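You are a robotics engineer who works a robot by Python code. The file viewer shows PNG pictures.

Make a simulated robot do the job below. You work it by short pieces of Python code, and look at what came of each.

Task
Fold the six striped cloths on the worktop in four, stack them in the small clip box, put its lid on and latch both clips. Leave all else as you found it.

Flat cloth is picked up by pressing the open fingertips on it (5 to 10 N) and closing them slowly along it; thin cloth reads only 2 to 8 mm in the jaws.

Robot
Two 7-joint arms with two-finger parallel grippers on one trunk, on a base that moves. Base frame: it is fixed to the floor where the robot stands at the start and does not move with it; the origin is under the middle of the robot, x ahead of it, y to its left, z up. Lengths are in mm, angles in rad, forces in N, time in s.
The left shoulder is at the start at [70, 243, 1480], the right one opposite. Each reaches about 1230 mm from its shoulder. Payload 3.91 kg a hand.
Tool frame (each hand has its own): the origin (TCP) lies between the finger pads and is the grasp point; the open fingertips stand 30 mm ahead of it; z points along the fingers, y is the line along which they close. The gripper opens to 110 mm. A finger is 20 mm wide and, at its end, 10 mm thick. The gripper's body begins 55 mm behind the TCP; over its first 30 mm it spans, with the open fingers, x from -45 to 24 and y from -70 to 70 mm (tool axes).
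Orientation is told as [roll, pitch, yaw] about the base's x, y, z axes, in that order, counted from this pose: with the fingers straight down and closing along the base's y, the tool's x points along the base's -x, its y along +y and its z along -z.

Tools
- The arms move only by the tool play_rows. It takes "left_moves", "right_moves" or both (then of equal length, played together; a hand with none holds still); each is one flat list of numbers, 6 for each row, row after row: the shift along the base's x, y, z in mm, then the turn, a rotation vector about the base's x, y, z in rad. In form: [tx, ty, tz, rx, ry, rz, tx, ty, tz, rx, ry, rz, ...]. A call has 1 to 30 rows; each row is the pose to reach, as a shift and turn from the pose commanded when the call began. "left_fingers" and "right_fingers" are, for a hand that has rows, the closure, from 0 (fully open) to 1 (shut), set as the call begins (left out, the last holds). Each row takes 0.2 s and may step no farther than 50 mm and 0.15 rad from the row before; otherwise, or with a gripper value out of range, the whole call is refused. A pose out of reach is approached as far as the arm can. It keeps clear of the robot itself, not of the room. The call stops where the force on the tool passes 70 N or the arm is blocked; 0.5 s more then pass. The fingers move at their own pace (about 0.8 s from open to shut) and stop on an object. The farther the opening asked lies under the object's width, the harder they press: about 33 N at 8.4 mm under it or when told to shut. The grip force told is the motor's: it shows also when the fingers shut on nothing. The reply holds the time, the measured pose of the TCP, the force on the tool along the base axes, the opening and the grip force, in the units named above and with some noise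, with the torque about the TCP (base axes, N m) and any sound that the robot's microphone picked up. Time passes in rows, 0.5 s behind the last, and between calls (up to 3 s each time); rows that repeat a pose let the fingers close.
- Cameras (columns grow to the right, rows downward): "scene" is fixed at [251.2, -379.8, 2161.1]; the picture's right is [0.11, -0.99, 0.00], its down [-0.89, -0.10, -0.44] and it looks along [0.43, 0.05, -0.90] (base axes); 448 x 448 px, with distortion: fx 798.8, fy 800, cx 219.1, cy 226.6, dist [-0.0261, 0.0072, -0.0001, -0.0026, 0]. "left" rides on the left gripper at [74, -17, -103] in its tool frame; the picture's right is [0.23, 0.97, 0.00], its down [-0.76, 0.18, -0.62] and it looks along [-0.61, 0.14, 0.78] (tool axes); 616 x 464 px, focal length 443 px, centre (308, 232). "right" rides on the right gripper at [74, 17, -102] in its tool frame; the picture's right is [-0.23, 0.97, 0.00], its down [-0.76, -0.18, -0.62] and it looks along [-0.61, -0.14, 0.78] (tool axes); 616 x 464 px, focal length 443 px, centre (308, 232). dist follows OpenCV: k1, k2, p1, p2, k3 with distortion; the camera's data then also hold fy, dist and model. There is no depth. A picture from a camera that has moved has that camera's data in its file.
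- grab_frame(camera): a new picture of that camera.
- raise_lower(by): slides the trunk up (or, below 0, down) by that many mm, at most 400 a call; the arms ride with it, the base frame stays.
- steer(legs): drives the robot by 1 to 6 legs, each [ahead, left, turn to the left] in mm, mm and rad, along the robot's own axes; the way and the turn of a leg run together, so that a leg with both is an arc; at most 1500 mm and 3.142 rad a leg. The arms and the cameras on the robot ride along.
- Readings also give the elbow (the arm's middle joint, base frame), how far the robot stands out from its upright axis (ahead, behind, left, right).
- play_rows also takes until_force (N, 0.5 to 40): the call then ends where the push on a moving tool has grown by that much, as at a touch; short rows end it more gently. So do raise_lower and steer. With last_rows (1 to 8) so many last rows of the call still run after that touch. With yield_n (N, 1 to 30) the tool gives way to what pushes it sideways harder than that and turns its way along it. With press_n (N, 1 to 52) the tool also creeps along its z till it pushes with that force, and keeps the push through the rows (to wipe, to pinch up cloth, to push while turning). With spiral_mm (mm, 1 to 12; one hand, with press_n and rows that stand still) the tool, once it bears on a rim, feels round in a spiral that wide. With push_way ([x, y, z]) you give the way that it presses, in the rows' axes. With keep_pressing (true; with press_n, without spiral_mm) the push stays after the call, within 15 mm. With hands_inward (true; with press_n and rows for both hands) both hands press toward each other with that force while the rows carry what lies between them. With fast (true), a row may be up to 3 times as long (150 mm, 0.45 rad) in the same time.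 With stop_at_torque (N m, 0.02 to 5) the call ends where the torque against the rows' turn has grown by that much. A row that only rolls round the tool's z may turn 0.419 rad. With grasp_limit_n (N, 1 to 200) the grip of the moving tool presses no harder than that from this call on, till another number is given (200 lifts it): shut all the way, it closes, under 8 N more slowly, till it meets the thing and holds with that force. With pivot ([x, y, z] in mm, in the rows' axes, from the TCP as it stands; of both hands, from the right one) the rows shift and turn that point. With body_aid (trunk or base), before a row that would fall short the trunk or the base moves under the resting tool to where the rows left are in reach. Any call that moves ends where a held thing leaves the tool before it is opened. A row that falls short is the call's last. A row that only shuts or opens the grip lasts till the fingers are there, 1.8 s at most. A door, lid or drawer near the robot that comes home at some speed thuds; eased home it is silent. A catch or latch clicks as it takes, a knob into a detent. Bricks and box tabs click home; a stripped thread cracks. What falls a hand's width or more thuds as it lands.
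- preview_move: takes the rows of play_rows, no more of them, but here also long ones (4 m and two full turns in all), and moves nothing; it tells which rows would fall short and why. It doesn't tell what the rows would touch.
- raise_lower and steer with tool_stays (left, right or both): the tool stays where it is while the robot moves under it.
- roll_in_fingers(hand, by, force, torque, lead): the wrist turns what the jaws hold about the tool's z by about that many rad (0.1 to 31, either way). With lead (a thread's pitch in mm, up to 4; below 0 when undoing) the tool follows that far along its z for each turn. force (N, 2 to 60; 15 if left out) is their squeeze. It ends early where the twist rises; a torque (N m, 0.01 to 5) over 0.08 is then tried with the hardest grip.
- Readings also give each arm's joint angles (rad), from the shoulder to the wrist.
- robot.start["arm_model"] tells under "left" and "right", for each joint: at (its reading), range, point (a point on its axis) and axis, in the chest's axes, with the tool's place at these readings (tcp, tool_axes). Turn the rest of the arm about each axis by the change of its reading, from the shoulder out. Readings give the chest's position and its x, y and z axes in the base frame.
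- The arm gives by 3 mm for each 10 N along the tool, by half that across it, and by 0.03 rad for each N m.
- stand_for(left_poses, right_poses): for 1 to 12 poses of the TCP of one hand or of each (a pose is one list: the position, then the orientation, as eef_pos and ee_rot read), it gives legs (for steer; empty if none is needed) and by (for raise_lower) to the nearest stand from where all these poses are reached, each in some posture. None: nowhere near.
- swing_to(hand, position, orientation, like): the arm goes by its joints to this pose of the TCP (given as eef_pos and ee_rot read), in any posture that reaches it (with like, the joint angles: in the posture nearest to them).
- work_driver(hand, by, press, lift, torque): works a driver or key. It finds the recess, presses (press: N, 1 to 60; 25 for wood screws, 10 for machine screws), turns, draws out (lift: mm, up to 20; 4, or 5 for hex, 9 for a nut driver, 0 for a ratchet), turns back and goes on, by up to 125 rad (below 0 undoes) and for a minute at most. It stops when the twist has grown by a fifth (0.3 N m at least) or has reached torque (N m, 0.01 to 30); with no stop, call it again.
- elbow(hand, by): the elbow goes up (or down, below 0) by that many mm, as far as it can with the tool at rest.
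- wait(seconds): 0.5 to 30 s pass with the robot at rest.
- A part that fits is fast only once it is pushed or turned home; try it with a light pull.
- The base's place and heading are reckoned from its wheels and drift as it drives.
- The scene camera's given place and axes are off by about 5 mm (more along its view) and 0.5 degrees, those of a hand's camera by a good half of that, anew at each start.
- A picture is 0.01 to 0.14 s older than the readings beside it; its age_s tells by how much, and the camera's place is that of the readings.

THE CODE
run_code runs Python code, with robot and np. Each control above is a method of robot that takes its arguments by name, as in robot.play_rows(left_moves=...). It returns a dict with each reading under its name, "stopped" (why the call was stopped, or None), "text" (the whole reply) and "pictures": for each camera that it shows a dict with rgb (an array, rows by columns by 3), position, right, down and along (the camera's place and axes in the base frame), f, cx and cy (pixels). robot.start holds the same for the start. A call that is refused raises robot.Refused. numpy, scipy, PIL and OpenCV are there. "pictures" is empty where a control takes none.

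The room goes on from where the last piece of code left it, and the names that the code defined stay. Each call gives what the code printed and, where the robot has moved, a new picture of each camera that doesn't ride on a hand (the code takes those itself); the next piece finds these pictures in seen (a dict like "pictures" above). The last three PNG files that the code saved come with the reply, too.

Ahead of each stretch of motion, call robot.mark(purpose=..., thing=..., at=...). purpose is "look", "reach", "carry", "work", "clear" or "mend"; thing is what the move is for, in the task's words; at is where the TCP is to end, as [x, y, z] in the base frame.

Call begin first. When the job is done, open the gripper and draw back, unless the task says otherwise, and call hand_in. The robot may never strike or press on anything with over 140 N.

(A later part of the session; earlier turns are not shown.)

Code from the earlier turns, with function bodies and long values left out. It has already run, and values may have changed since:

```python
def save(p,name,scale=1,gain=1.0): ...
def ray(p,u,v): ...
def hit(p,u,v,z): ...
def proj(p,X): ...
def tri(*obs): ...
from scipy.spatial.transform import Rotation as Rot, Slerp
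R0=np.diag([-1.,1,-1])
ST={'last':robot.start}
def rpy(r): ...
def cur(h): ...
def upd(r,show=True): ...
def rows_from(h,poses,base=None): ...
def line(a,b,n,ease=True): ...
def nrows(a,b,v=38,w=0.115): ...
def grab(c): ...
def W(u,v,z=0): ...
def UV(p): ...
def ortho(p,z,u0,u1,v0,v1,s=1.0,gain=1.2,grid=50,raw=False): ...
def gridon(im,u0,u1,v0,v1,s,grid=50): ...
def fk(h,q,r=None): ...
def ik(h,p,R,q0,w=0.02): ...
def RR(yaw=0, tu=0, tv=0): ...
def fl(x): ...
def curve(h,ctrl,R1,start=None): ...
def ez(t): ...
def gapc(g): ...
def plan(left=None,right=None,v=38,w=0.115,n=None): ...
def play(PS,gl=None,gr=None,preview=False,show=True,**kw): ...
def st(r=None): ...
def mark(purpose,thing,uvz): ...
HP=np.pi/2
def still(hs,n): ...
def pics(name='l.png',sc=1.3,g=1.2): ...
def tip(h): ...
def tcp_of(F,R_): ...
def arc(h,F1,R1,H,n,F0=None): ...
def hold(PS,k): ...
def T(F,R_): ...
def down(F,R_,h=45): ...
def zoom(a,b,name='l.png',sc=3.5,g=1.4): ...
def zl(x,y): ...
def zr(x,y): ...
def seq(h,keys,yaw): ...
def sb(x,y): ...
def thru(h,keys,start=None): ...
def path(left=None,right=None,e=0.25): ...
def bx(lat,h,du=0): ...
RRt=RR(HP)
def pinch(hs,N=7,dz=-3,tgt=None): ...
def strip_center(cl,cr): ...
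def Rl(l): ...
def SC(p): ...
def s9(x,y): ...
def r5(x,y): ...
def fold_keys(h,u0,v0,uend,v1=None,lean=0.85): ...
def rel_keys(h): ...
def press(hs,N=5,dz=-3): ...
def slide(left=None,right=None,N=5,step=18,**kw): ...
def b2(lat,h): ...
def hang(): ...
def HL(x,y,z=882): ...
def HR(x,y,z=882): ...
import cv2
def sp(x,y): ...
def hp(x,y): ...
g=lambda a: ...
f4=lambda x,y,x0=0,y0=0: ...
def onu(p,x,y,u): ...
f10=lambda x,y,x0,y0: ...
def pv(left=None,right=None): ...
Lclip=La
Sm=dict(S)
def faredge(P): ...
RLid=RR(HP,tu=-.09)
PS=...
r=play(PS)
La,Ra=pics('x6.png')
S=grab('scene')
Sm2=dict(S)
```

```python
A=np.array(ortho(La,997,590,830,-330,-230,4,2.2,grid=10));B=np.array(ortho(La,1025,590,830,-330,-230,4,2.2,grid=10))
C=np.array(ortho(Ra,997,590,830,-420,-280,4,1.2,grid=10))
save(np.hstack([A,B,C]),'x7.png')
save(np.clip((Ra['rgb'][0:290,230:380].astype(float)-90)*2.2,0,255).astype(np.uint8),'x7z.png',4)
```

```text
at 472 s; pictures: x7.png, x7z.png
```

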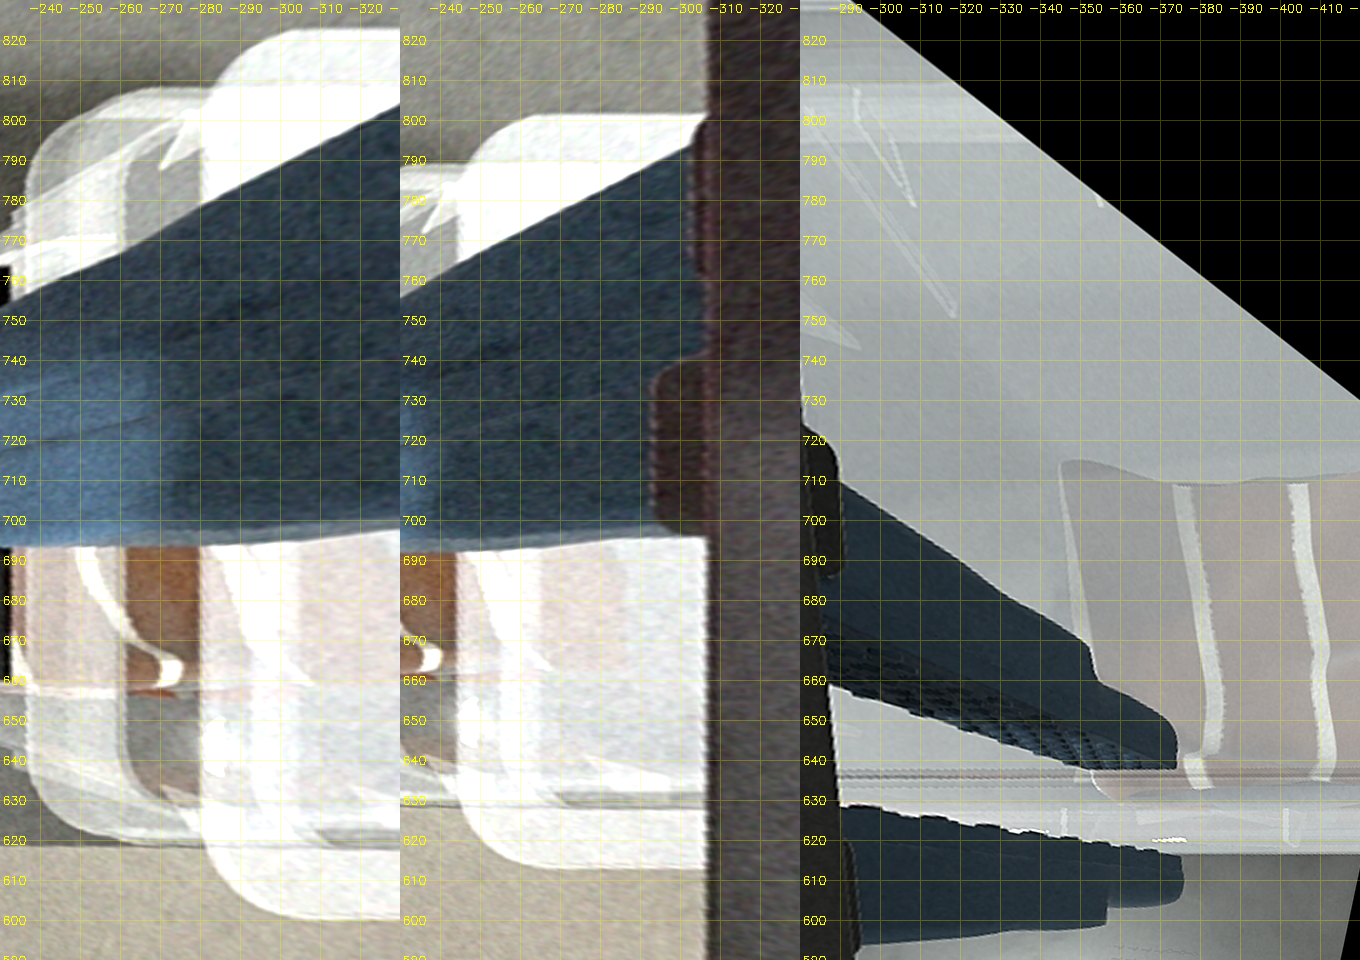

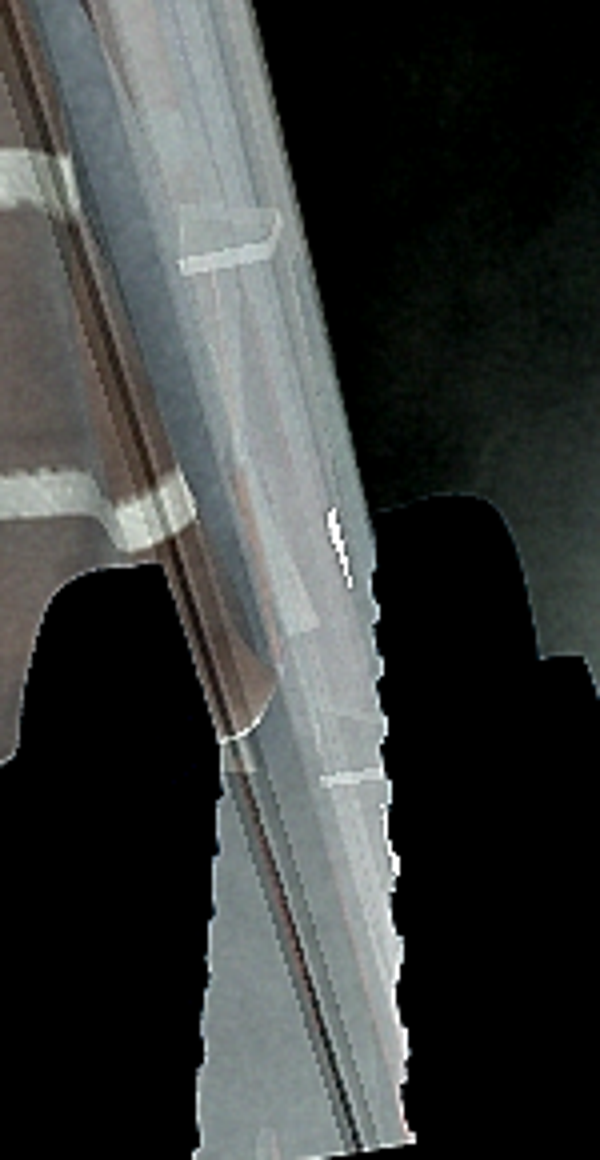

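```python
mark('carry','lid',T((624.5,-377,995),RLid))
PS={'right':[(tcp_of(np.array((u,-377,z),float),RLid),RLid) for u,z in((623,1016),(624.5,1011),(624.5,1006),(624.5,1002),(624.5,999),(624.5,996),(624.5,993),(624.5,991))]}
r=play(PS,until_force=2.5)
print(tip('right'),r['right_ft_torque'],r['text'][-300:])
La,Ra=pics('x8.png')
S=grab('scene');Sm2=dict(S);Sm2['rgb']=np.mean([grab('scene')['rgb'].astype(float) for _ in range(4)],0).astype(np.uint8)
save(ortho(SC(Sm2),999,580,830,-550,-210,3.4,2.0,grid=20),'x8s.png')
save(np.clip((La['rgb'][80:330,110:480]/255.)**0.8*330,0,255).astype(np.uint8),'x8l.png',4)
```

```text
t=473.7 stop=stopped in row 7 (right hand): the force on the tool changed by as much as was asked; the commanded pose now lies on the row's line, as far along as the tool got
  left uvz [ 699.9 -143.1 1099. ] rot [0.0, -0.251, -1.574] F [0.1 0.3 0.6] gap 0.0 gf 25.9 elb [ 674.  398. 1172.]
  right uvz [ 622.9 -377.8 1027.7] rot [-0.089, -0.002, 1.574] F [ 0.   0.  -0.3] gap 16.8 gf 21.0 elb [ 243. -606. 1487.]
[ 625.6 -377.8  997.8] [-0.02, 0.08, 0.0] 0.0, 880.0]
chest position: [135.7, 198.2, 1482.8]
chest axes: [[0.9837, 0.18, -0.007], [-0.1799, 0.9837, 0.0058], [0.0079, -0.0045, 1.0]]
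stopped in row 7 (right hand): the force on the tool changed by as much as was asked; the commanded pose now lies on the row's line, as far along as the tool got
at 474 s; pictures: scene, x8.png, x8s.png, x8l.png
```

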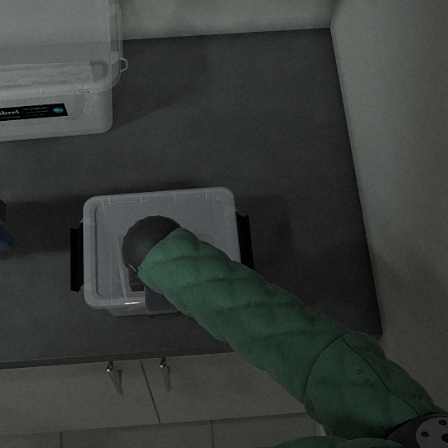

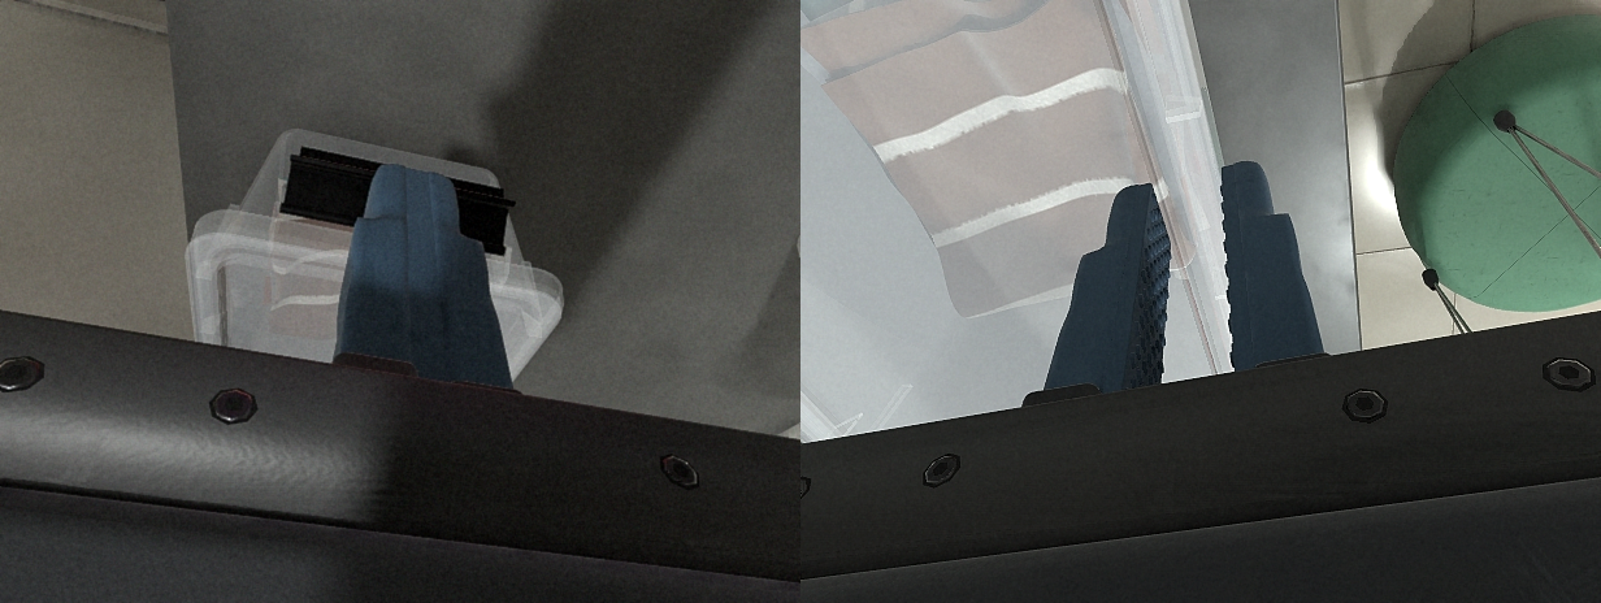

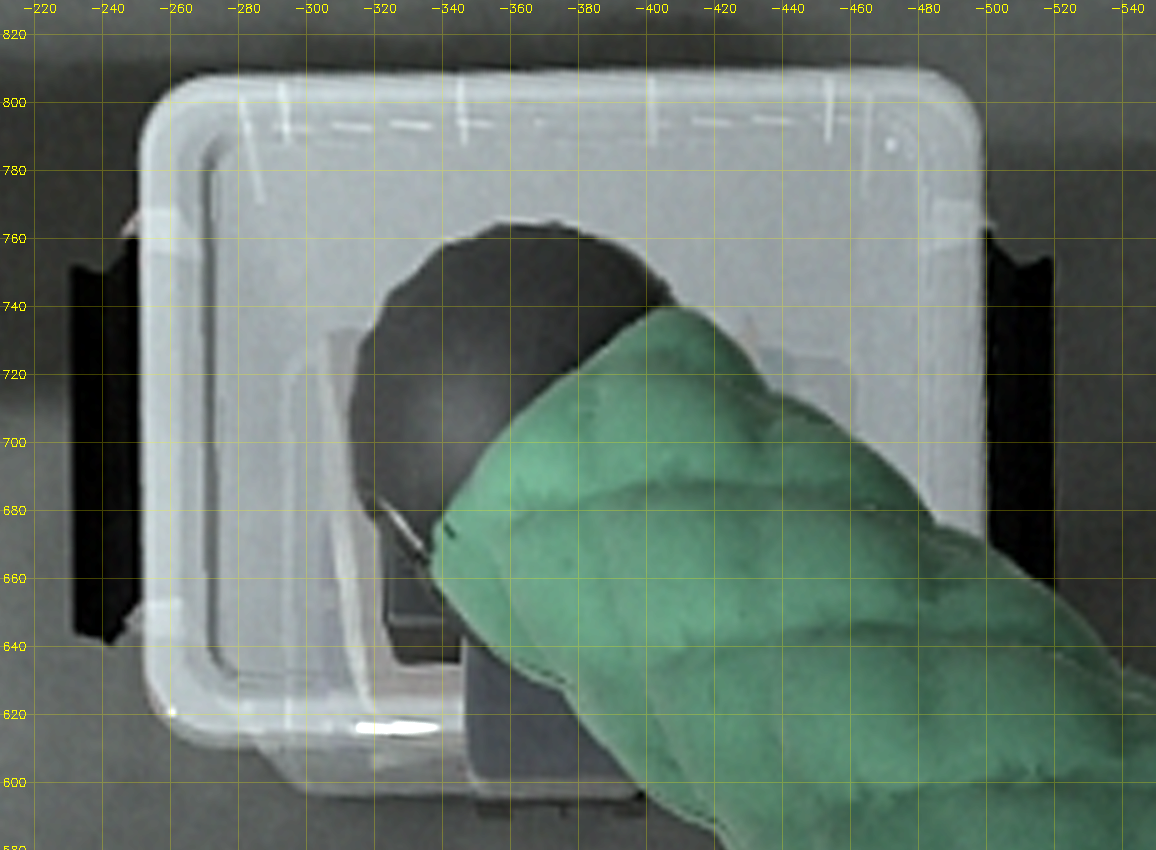

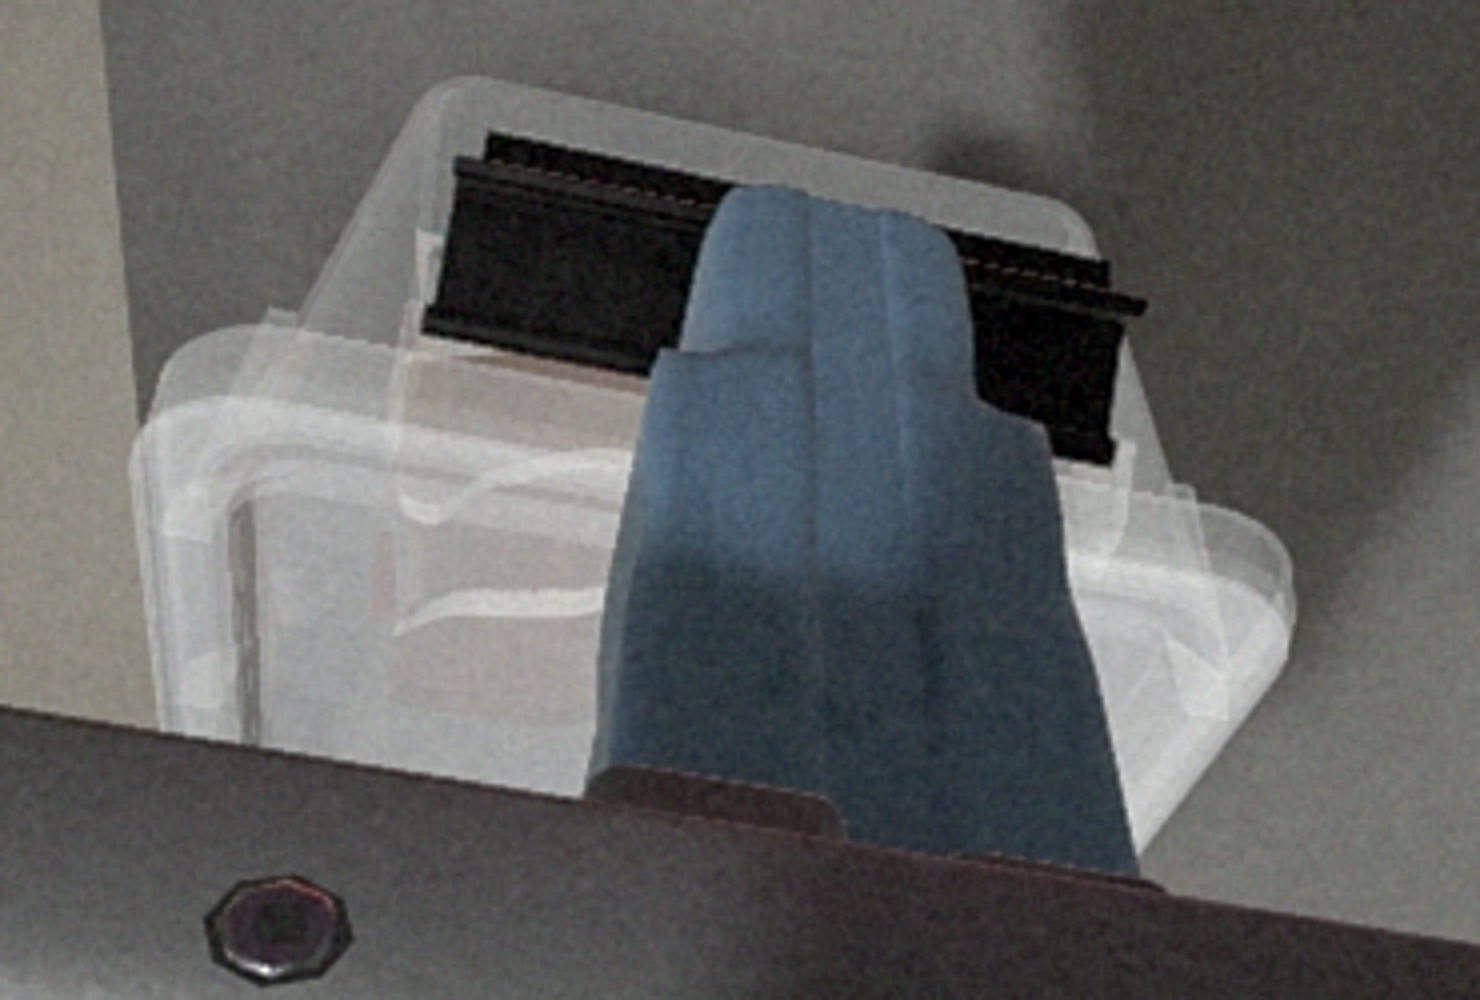

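```python
mark('clear','lid',T((622,-385,1030),RLid))
PS=hold(path(right=[((625,-378,1010),RLid,10),((622,-385,1030),RLid,14)]),2)
r=play(PS,gr=34)
print(r['text'][-200:])
La,Ra=pics('x9.png')
S=grab('scene');Sm2=dict(S);Sm2['rgb']=np.mean([grab('scene')['rgb'].astype(float) for _ in range(4)],0).astype(np.uint8)
save(ortho(SC(Sm2),999,580,830,-550,-210,3.4,2.0,grid=20),'x9s.png')
save(np.clip((La['rgb'][80:330,110:480]/255.)**0.8*330,0,255).astype(np.uint8),'x9l.png',4)
```

```text
t=475.6 stop=None
  left uvz [ 699.6 -142.7 1099.1] rot [0.002, -0.251, -1.574] F [0.2 0.3 0.6] gap 0.0 gf 25.7 elb [ 674.  398. 1172.]
  right uvz [ 618.6 -384.8 1060.3] rot [-0.094, 0.005, 1.566] F [0.  0.1 0. ] gap 33.8 gf 0.0 elb [ 229. -605. 1513.]
y, heading: [124.3, 206.7, 0.183]
stands out: [620.0, 270.0, 310.0, 880.0]
chest position: [134.9, 198.4, 1482.8]
chest axes: [[0.9836, 0.18, -0.0064], [-0.18, 0.9836, 0.0056], [0.0073, -0.0043, 1.0]]
at 476 s; pictures: scene, x9.png, x9s.png, x9l.png
```

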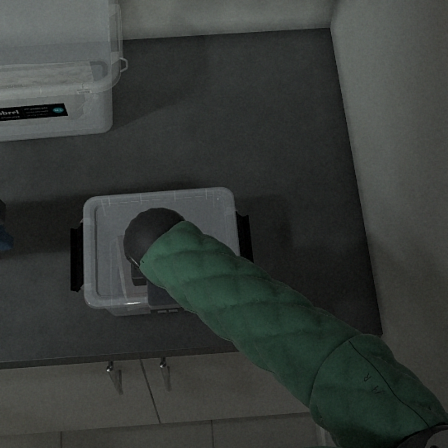

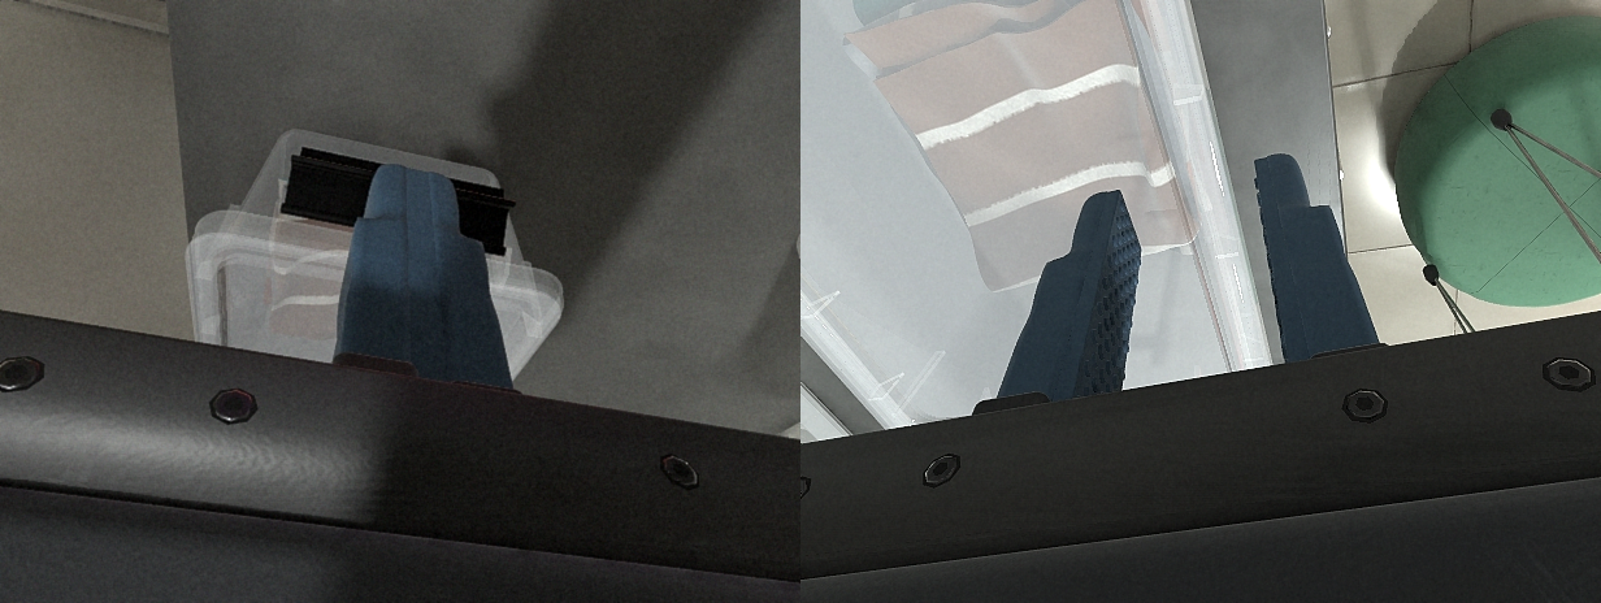

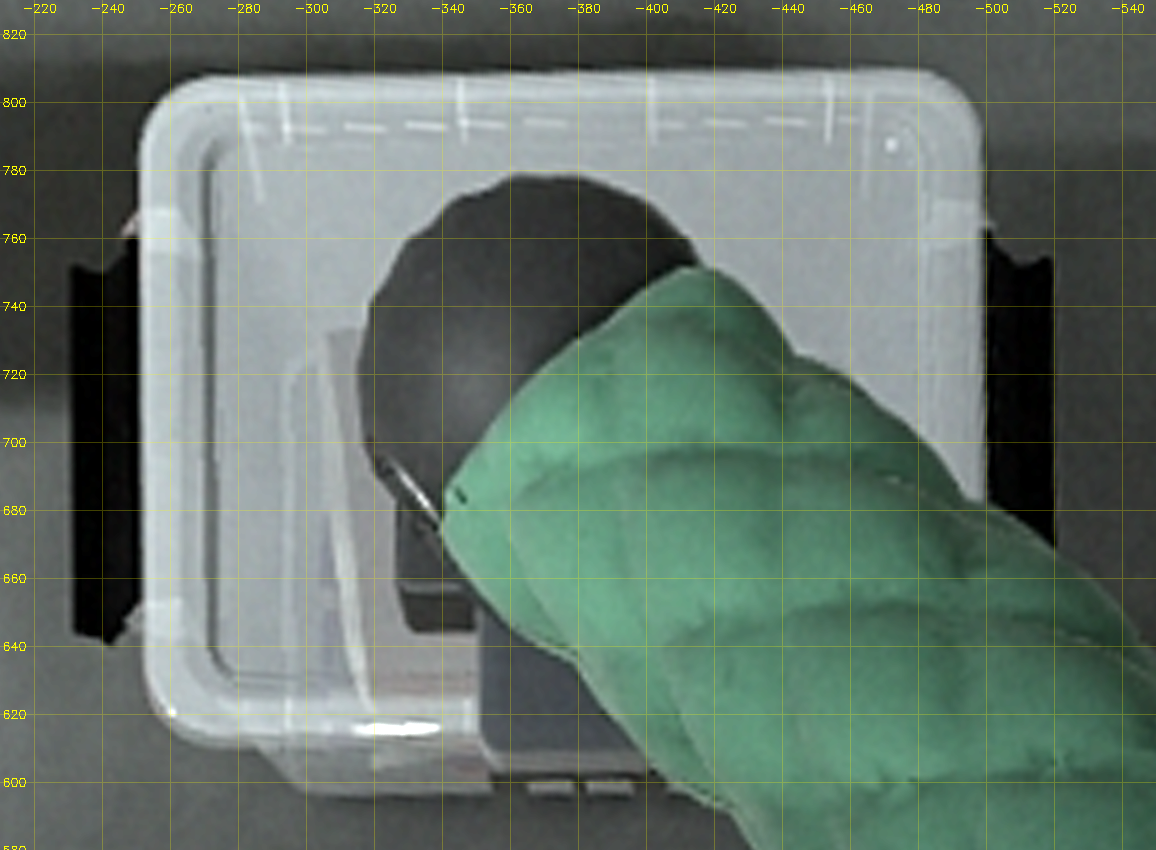

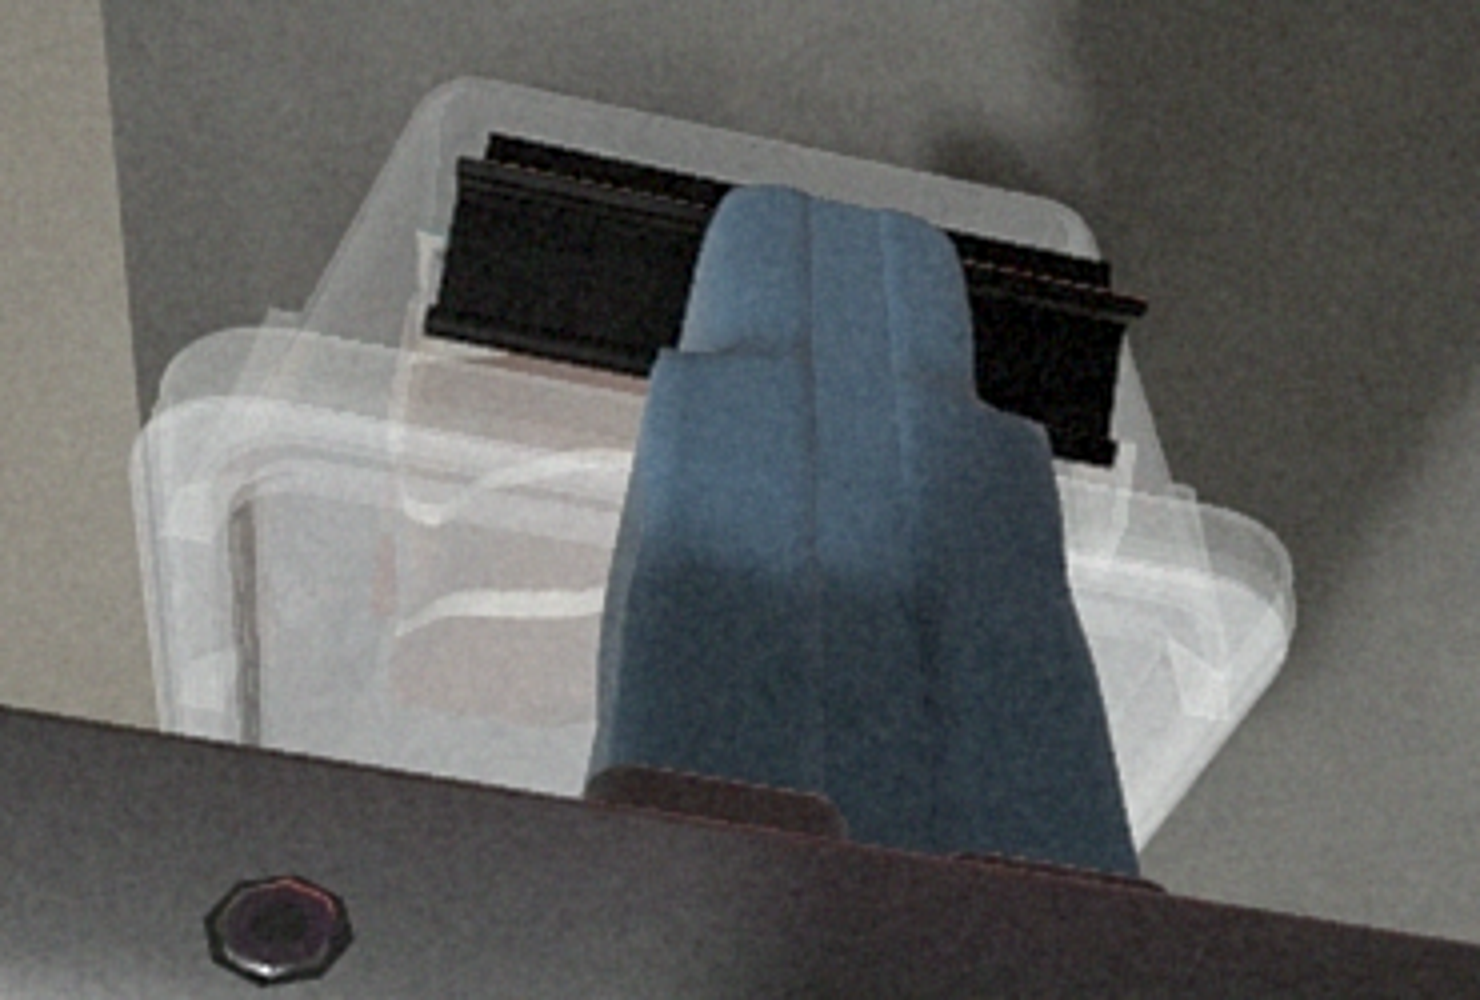

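```python
g4=lambda x,y:(110+x/4-.375,80+y/4-.375)
for nm,x,y,U in[('tab near',491,133,657.5),('tab far',1110,262,767),('hook near',457,168,657.5),('hook far',1147,308,767),('hinge near',428,322,657.5),('hinge far',1114,453,767)]:
    print(nm,onu(La,*g4(x,y),U))
# solve each edge (along u, 109.5 long, centred like the hinge) from its two ends
from scipy.optimize import least_squares
def edge(P,a,b,L=109.5):
    def f(x): 
        return np.r_[np.array(proj(P,W(x[0]-L/2,x[1],x[2])))[:2]-a,np.array(proj(P,W(x[0]+L/2,x[1]+0.8,x[2])))[:2]-b]
    s=least_squares(f,[712,-240,965]);return np.round(s.x,1),np.round(s.fun,1)
print('tab',edge(La,g4(491,133),g4(1110,262)))
print('hook',edge(La,g4(457,168),g4(1147,308)))
print('hinge',edge(La,g4(428,322),g4(1114,453)))
```

```text
tab near [ 657.5 -277.   895.6]
tab far [ 767.  -233.5  948.4]
hook near [ 657.5 -242.3  948.7]
hook far [ 767.  -221.   972.7]
hinge near [ 657.5 -256.4  970.7]
hinge far [ 767.  -237.7  988.4]
Traceback (most recent call last):
  File "code152", line 11, in <module>
    print('tab',edge(La,g4(491,133),g4(1110,262)))
                ~~~~^^^^^^^^^^^^^^^^^^^^^^^^^^^^^
  File "code152", line 10, in edge
    s=least_squares(f,[712,-240,965]);return np.round(s.x,1),np.round(s.fun,1)
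ValueError: `f0` passed has more than 1 dimension.
at 476 s; pictures: none, as the robot has not moved
```

```python
def pj(P,X): return np.array(proj(P,X),float).ravel()[:2]
def edge(P,a,b,L=109.5):
    def f(x): 
        return np.r_[pj(P,W(x[0]-L/2,x[1]-0.4,x[2]))-a,pj(P,W(x[0]+L/2,x[1]+0.4,x[2]))-b]
    s=least_squares(f,[712,-240,965]);return np.round(s.x,1),np.round(s.fun,1)
for L in(107,109.5):
    print('L',L)
    print('tab',edge(La,g4(491,133),g4(1110,262),L))
    print('hook',edge(La,g4(457,168),g4(1147,308),L))
    print('hinge',edge(La,g4(428,322),g4(1114,453),L))
SS=SC(Sm2)
def so(u,v,z=999): return pj(SS,W(u,v,z))
for nm,a,b in[('hook far',g4(1147,308),so(752.5,-231)),('hook near',g4(457,168),so(644.5,-231.5)),('tab near',g4(491,133),so(640,-242.5)),('hinge far',g4(1114,453),so(761,-248))]:
    o=tri((La,*a),(SS,*b));print(nm,np.round(UV(o[0]),1),o[1])
```

```text
L 107
tab (array([ 715.4, -238. ,  943.2]), array([-0. ,  0.1,  0. , -0.1]))
hook (array([ 713.7, -221.7,  972.3]), array([ 0. , -0.1, -0. ,  0.1]))
hinge (array([ 713.3, -237.5,  988.9]), array([ 0. , -0.1, -0. ,  0.1]))
L 109.5
tab (array([ 716.1, -242.5,  937.7]), array([-0. ,  0.1,  0. , -0.1]))
hook (array([ 714.4, -225.9,  967.5]), array([ 0. , -0.1, -0. ,  0.1]))
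hinge (array([ 714. , -242. ,  984.5]), array([ 0. , -0.1, -0. ,  0.1]))
hook far [ 768.9 -225.6  967.1] [0.4, 0.4]
hook near [ 658.7 -226.4  966.6] [1.0, 1.0]
tab near [ 661.6 -234.5  947.2] [0.7, 0.7]
hinge far [ 770.2 -245.2  980.9] [0.0, 0.0]
at 476 s; pictures: none, as the robot has not moved
```

```python
def RC(h,a,y=0.0):
    # fingers lean a from the vertical (wrist toward the robot), wrist swung outward by y
    s=1 if h=='left' else -1
    return Rot.from_euler('z',-s*y)*RR(-s*HP,tu=-a)
HV={'left':-246.,'right':-498.};HZ=982.
def cp(h,u,x,z): return (u,HV[h]+(x if h=='left' else -x),HZ+z)
KL=[((635,-185,1025),RC('left',.5,.15),24),((596,-236,972),RC('left',1.0,.15),22),((612,-249,946),RC('left',1.22,.12),16),(cp('left',640,-5,-45),RC('left',1.24,.12),12)]
KR=[((592,-445,1032),RC('right',.5,.1),24),((578,-500,978),RC('right',1.0,.12),22),((608,-496,947),RC('right',1.22,.12),16),(cp('right',640,-5,-45),RC('right',1.24,.12),12)]
PS=path(left=KL,right=KR);print(len(PS['left']))
play(PS,preview=True)
for h in PS:
    print(h,np.round(UV(PS[h][-1][0]),1))
    q=np.array(ST['last'][h+'_joint angles'])
    for p,R_ in PS[h]:
        q,e=ik(h,p,R_,q)
    print(np.round(q,2),e,np.round([UV(x) for x in fk(h,q)[2]]))
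pv(left=[k[:2] for k in KL]+[(cp('left',u,x,z),RC('left',a,.12)) for u,x,z,a in((671,-7,-47,1.24),(675,32,-28,1.24),(695,22,19,1.0),(695,8,22,1.0))],
   right=[k[:2] for k in KR]+[(cp('right',u,x,z),RC('right',a,.12)) for u,x,z,a in((671,-7,-47,1.24),(675,32,-28,1.24),(695,22,19,1.0),(695,8,22,1.0))])
```

```text
15
every row is in reach
left [ 611.8 -247.6  946.7]
[ 1.  -0.4 -2.1  1.5 -0.1 -1.8  0.5] 2.52386796717376e-06 [[ 229.  331. 1484.]
 [ 230.  418. 1484.]
 [ 356.  360. 1401.]
 [ 630.  195. 1195.]
 [ 589.   53. 1123.]
 [ 434. -226. 1008.]
 [ 485. -232.  991.]]
right [ 611.8 -496.4  946.7]
[ 1.4  1.6 -2.6  1.9  1.6  0.8 -1.9] 8.813903565031275e-06 [[ 228.   19. 1483.]
 [ 228.  -67. 1483.]
 [ 220. -229. 1484.]
 [ 219. -608. 1452.]
 [ 289. -604. 1304.]
 [ 433. -518. 1008.]
 [ 485. -512.  991.]]
every row is in reach
at 476 s; pictures: scene
```

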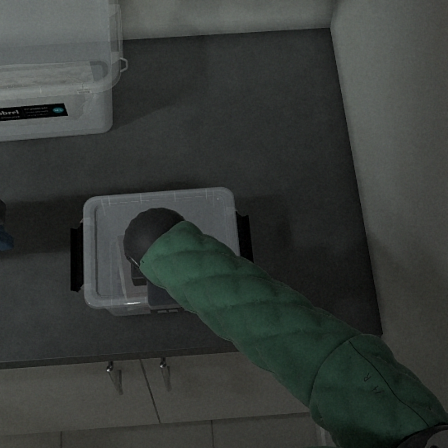

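```python
mark('reach','clips of the small box',tuple(UV(PS['right'][-1][0])))
r=play(PS,gl=0,gr=0)
print(tip('left'),tip('right'))
La,Ra=pics('y0.png',g=1.5)
```

```text
t=485.0 stop=None
  left uvz [ 611.6 -247.1  946.9] rot [1.237, 0.005, -1.689] F [0.2 0.2 0.7] gap 0.0 gf 25.4 elb [ 596.  239. 1127.]
  right uvz [ 612.  -496.   946.6] rot [-1.234, 0.0, 1.691] F [ 0.6 -1.4  0.6] gap 0.0 gf 8.3 elb [ 220. -606. 1461.]
[ 639.7 -250.4  937.1] [ 640.1 -492.6  936.7]
at 485 s; pictures: scene, y0.png
```

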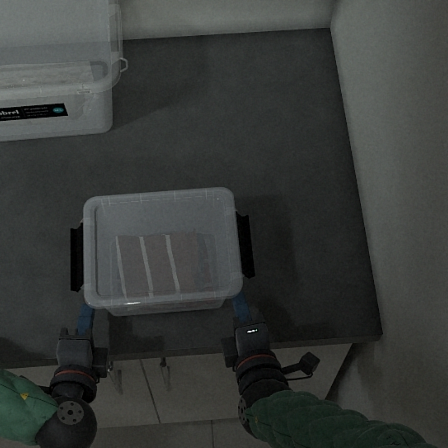

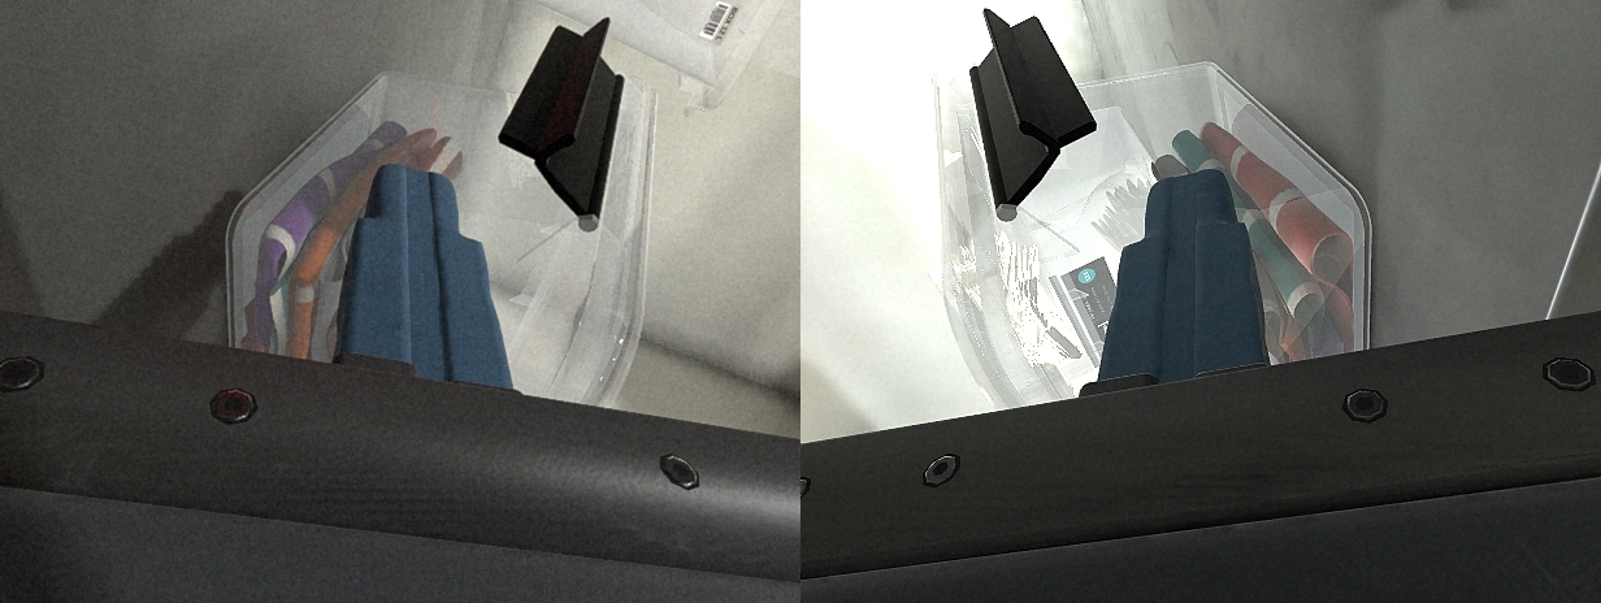

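```python
Ly,Ry=La,Ra
A=cv2.resize(np.clip((La['rgb'][0:200,360:520]/255.)**0.8*300,0,255),None,fx=5,fy=5,interpolation=cv2.INTER_CUBIC)
B=cv2.resize(np.clip((Ra['rgb'][0:200,85:245]/255.)**0.9*255,0,255),None,fx=5,fy=5,interpolation=cv2.INTER_CUBIC)
save(np.clip(np.hstack([A,B]),0,255).astype(np.uint8),'y1.png')
A=cv2.resize(np.clip((La['rgb'][60:290,170:370].astype(float)-50)*3,0,255),None,fx=4,fy=4,interpolation=cv2.INTER_CUBIC)
B=cv2.resize(np.clip((Ra['rgb'][60:290,250:450].astype(float)-50)*2.4,0,255),None,fx=4,fy=4,interpolation=cv2.INTER_CUBIC)
save(np.clip(np.hstack([A,B]),0,255).astype(np.uint8),'y2.png')
```

```text
at 485 s; pictures: y1.png, y2.png
```

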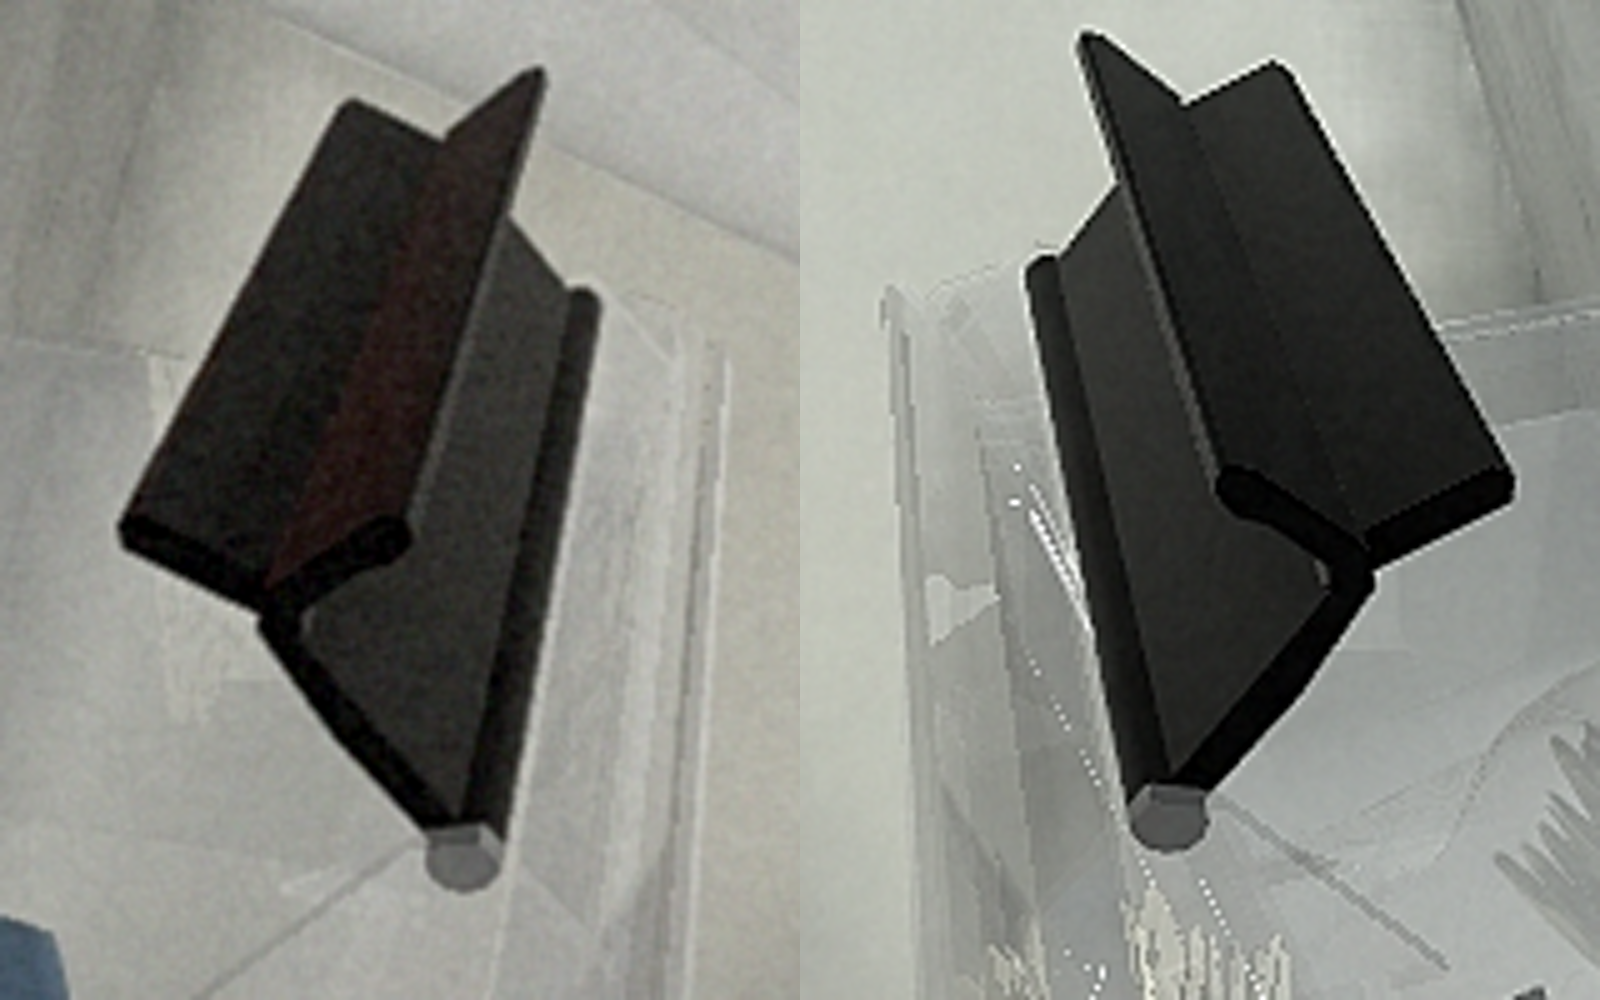

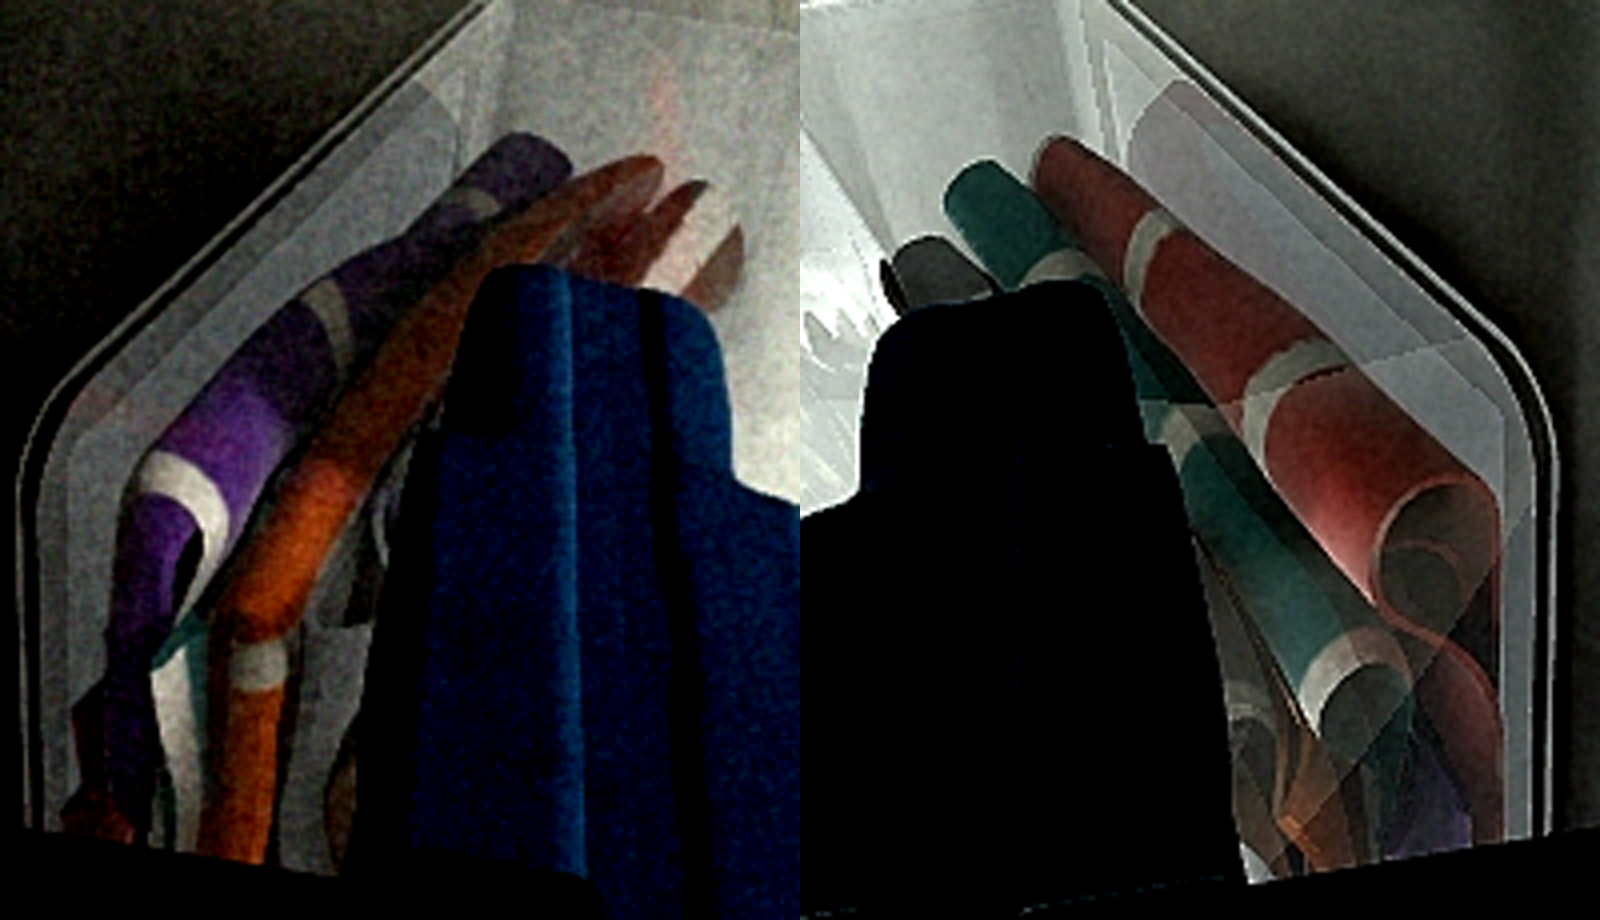

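```python
l5=lambda x,y:np.array((360+x/5-.4,y/5-.4));r5=lambda x,y:np.array((85+(x-800)/5-.4,y/5-.4))
def ray(P,x,y):
    d=np.array(P['along'])+np.array(P['right'])*(x-P['cx'])/P['f']+np.array(P['down'])*(y-P['cy'])/P['f']
    o=np.array(P['position']);return UV(o),UV(o+d)-UV(o)
def onU(P,xy,u):
    o,d=ray(P,*xy);return o+d*(u-o[0])/d[0]
def edge2(P,a,b,v0,L=110):
    def f(x): return np.r_[pj(P,W(x[0],x[1]-0.4,x[2]))-a,pj(P,W(x[0]+L,x[1]+0.4,x[2]))-b]
    s=least_squares(f,[660,v0,965]);return np.round(s.x,1),np.round(s.fun,1)
print('L hinge',edge2(Ly,l5(463,855),l5(580,305),-246));print('L tab',edge2(Ly,l5(130,533),l5(352,108),-240));print('L hook',edge2(Ly,l5(397,535),l5(538,75),-230))
print('R hinge',edge2(Ry,r5(1170,817),r5(1043,273),-498));print('R tab',edge2(Ry,r5(1502,483),r5(1275,68),-505));print('R hook',edge2(Ry,r5(1230,485),r5(1088,40),-520))
for U in(659,):
    for nm,P,f,pts,s in[('L',Ly,l5,[(463,855),(350,725),(278,620),(130,533),(397,535),(195,998)],1),('R',Ry,r5,[(1170,817),(1290,685),(1355,580),(1502,483),(1230,485),(1448,968)],-1)]:
        Q=np.array([onU(P,f(*p),U) for p in pts]);print(nm,np.round(Q[0],1),np.round(np.c_[s*(Q[1:,1]-Q[0,1]),Q[1:,2]-Q[0,2]],1).tolist())
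```

```text
L hinge (array([ 660.5, -245.2,  983.3]), array([-0.4, -0.1,  0.6,  0.1]))
L tab (array([ 675.5, -238.2,  952.9]), array([-0., -0.,  0.,  0.]))
L hook (array([ 665.4, -227.1,  970.4]), array([-0.6, -0.2,  0.9,  0.3]))
R hinge (array([ 652.6, -503.6,  984.1]), array([-1.1,  0.2,  1.7, -0.3]))
R tab (array([ 665.1, -511.5,  955.2]), array([-0.2,  0.1,  0.4, -0.2]))
R hook (array([ 656.9, -521.2,  971.6]), array([-0.1,  0. ,  0.2, -0. ]))
L [ 659.  -244.8  983.3] [[6.5, -10.7], [11.9, -17.9], [14.3, -29.2], [20.2, -13.0], [-19.6, -13.0]]
R [ 659.  -500.3  984.6] [[6.2, -11.1], [11.6, -17.8], [14.5, -29.1], [20.4, -12.9], [-20.1, -13.1]]
at 485 s; pictures: none, as the robot has not moved
```

```python
k=lambda x,y:(130+x/4.5-.39,80+y/4.5-.39)
for nm,a,b in[('tab near',k(459,155),l5(130,533)),('tab far',k(1155,298),l5(352,108)),('hook near',k(421,188),l5(397,535)),('hook far',k(1196,347),l5(538,75)),('hinge near',k(389,360),l5(463,855)),('hinge far',k(1160,510),l5(580,305))]:
    o=tri((Lclip,*a),(Ly,*b));print(nm,np.round(UV(o[0]),1),o[1])
print('R tab by u',[np.round(onU(Ry,r5(1502,483),U),1) for U in(660,665,670)])
print('R hinge by u',[np.round(onU(Ry,r5(1170,817),U),1) for U in(656,659,662)])
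# finger outline on its own mid-plane, tool frame
def tool(P,h,x,y,X=10):
    p,R_=cur(h);M=R_.as_matrix()@R0;o=np.array(P['position']);d=np.array(P['along'])+np.array(P['right'])*(x-P['cx'])/P['f']+np.array(P['down'])*(y-P['cy'])/P['f']
    o=M.T@(o-p);d=M.T@d;return np.round(o+d*(X-o[0])/d[0],1)
for x,y in[(381,165),(364,218),(356,220),(337,350)]: print(tool(Ly,'left',x/1.3,y/1.3))
```

```text
tab near [ 627.7 -396.9  917.2] [48.3, 48.3]
tab far [ 940.8 -567.   835. ] [212.2, 212.2]
hook near [ 631.2 -387.7  942.8] [50.1, 50.1]
hook far [1016.7 -599.4  854.4] [277.6, 277.6]
hinge near [ 619.  -400.3  966.6] [37.2, 37.2]
hinge far [ 897.6 -550.9  925.4] [175.3, 175.3]
R tab by u [array([ 660. , -514.3,  955.4]), array([ 665. , -512. ,  955.1]), array([ 670. , -509.6,  954.7])]
R hinge by u [array([ 656. , -502. ,  984.2]), array([ 659. , -500.3,  984.6]), array([ 662. , -498.6,  985. ])]
[10.  -7.4 35.8]
[ 10.  -10.5   8. ]
[ 10.  -12.1   6.5]
[ 10.  -12.7 -34.3]
at 485 s; pictures: none, as the robot has not moved
```

```python
def ray(p,u,v):
    if 'dist' in p:
        K=np.array([[p['f'],0,p['cx']],[0,p.get('fy',p['f']),p['cy']],[0,0,1]])
        x,y=cv2.undistortPoints(np.array([[[u,v]]],float),K,np.array(p['dist'],float))[0,0]
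    else:
        x=(u-p['cx'])/p['f'];y=(v-p['cy'])/p['f']
    d=np.array(p['along'])+x*np.array(p['right'])+y*np.array(p['down'])
    return np.array(p['position'],float),d/np.linalg.norm(d)
def onU(P,xy,u):
    o,d=ray(P,*xy);a=UV(o);b=UV(o+d)-a;return a+b*(u-a[0])/b[0]
for nm,a,b in[('tab near',k(459,155),l5(130,533)),('tab far',k(1155,298),l5(352,108)),('hook near',k(421,188),l5(397,535)),('hook far',k(1196,347),l5(538,75)),('hinge near',k(389,360),l5(463,855)),('hinge far',k(1160,510),l5(580,305))]:
    o=tri((Lclip,*a),(Ly,*b));print(nm,np.round(UV(o[0]),1),o[1])
for nm,a,b in[('R hook near',so(645,-520),r5(1230,485)),('R hook far',so(754.5,-519),r5(1088,40)),('R tab near',so(642,-511),r5(1502,483))]:
    o=tri((SS,*a),(Ry,*b));print(nm,np.round(UV(o[0]),1),o[1])
for X in(10,12.5):
  print([tool(Ly,'left',x/1.3,y/1.3,X) for x,y in[(405,167),(364,218),(356,220),(337,350),(460,236),(483,242),(513,388)]])
  print([tool(Ry,'right',(x-801)/1.3,y/1.3,X) for x,y in[(1197,171),(1238,222),(1247,224),(1267,362),(1144,238),(1122,248),(1098,375)]])
```

```text
tab near [ 662.2 -231.5  953.5] [0.6, 0.6]
tab far [ 764.9 -231.2  953.2] [0.9, 0.9]
hook near [ 659.3 -224.4  970. ] [0.4, 0.4]
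hook far [ 767.7 -224.3  969.5] [0.4, 0.4]
hinge near [ 658.4 -244.   982.9] [0.4, 0.4]
hinge far [ 769.  -244.   982.6] [0.5, 0.5]
R hook near [ 656.1 -522.   971.6] [0.1, 0.1]
R hook far [ 768.  -520.8  971.8] [0.3, 0.3]
R tab near [ 659.7 -514.3  955.4] [0.2, 0.2]
[array([10. , -1.1, 37.6]), array([ 10. , -10.5,   8. ]), array([ 10. , -12.1,   6.5]), array([ 10. , -12.7, -34.3]), array([10. , 11.4,  8.5]), array([10. , 16.7,  7.9]), array([ 10. ,  16.7, -36.4])]
[array([10. ,  0.5, 30.5]), array([10. ,  9.5,  2.2]), array([10. , 11.3,  0.7]), array([ 10. ,  11.8, -40. ]), array([ 10. , -11.2,   3.5]), array([ 10. , -15.9,   1.2]), array([ 10. , -15.8, -36.6])]
[array([12.5, -1.7, 32.2]), array([ 12.5, -10.7,   3.7]), array([ 12.5, -12.3,   2.3]), array([ 12.5, -12.9, -36.9]), array([12.5, 10.3,  4.2]), array([12.5, 15.4,  3.6]), array([ 12.5,  15.4, -38.9])]
[array([12.5,  1.1, 25.2]), array([12.5,  9.8, -2. ]), array([12.5, 11.5, -3.4]), array([ 12.5,  12. , -42.5]), array([ 12.5, -10.1,  -0.8]), array([ 12.5, -14.6,  -3. ]), array([ 12.5, -14.5, -39.2])]
at 485 s; pictures: none, as the robot has not moved
```

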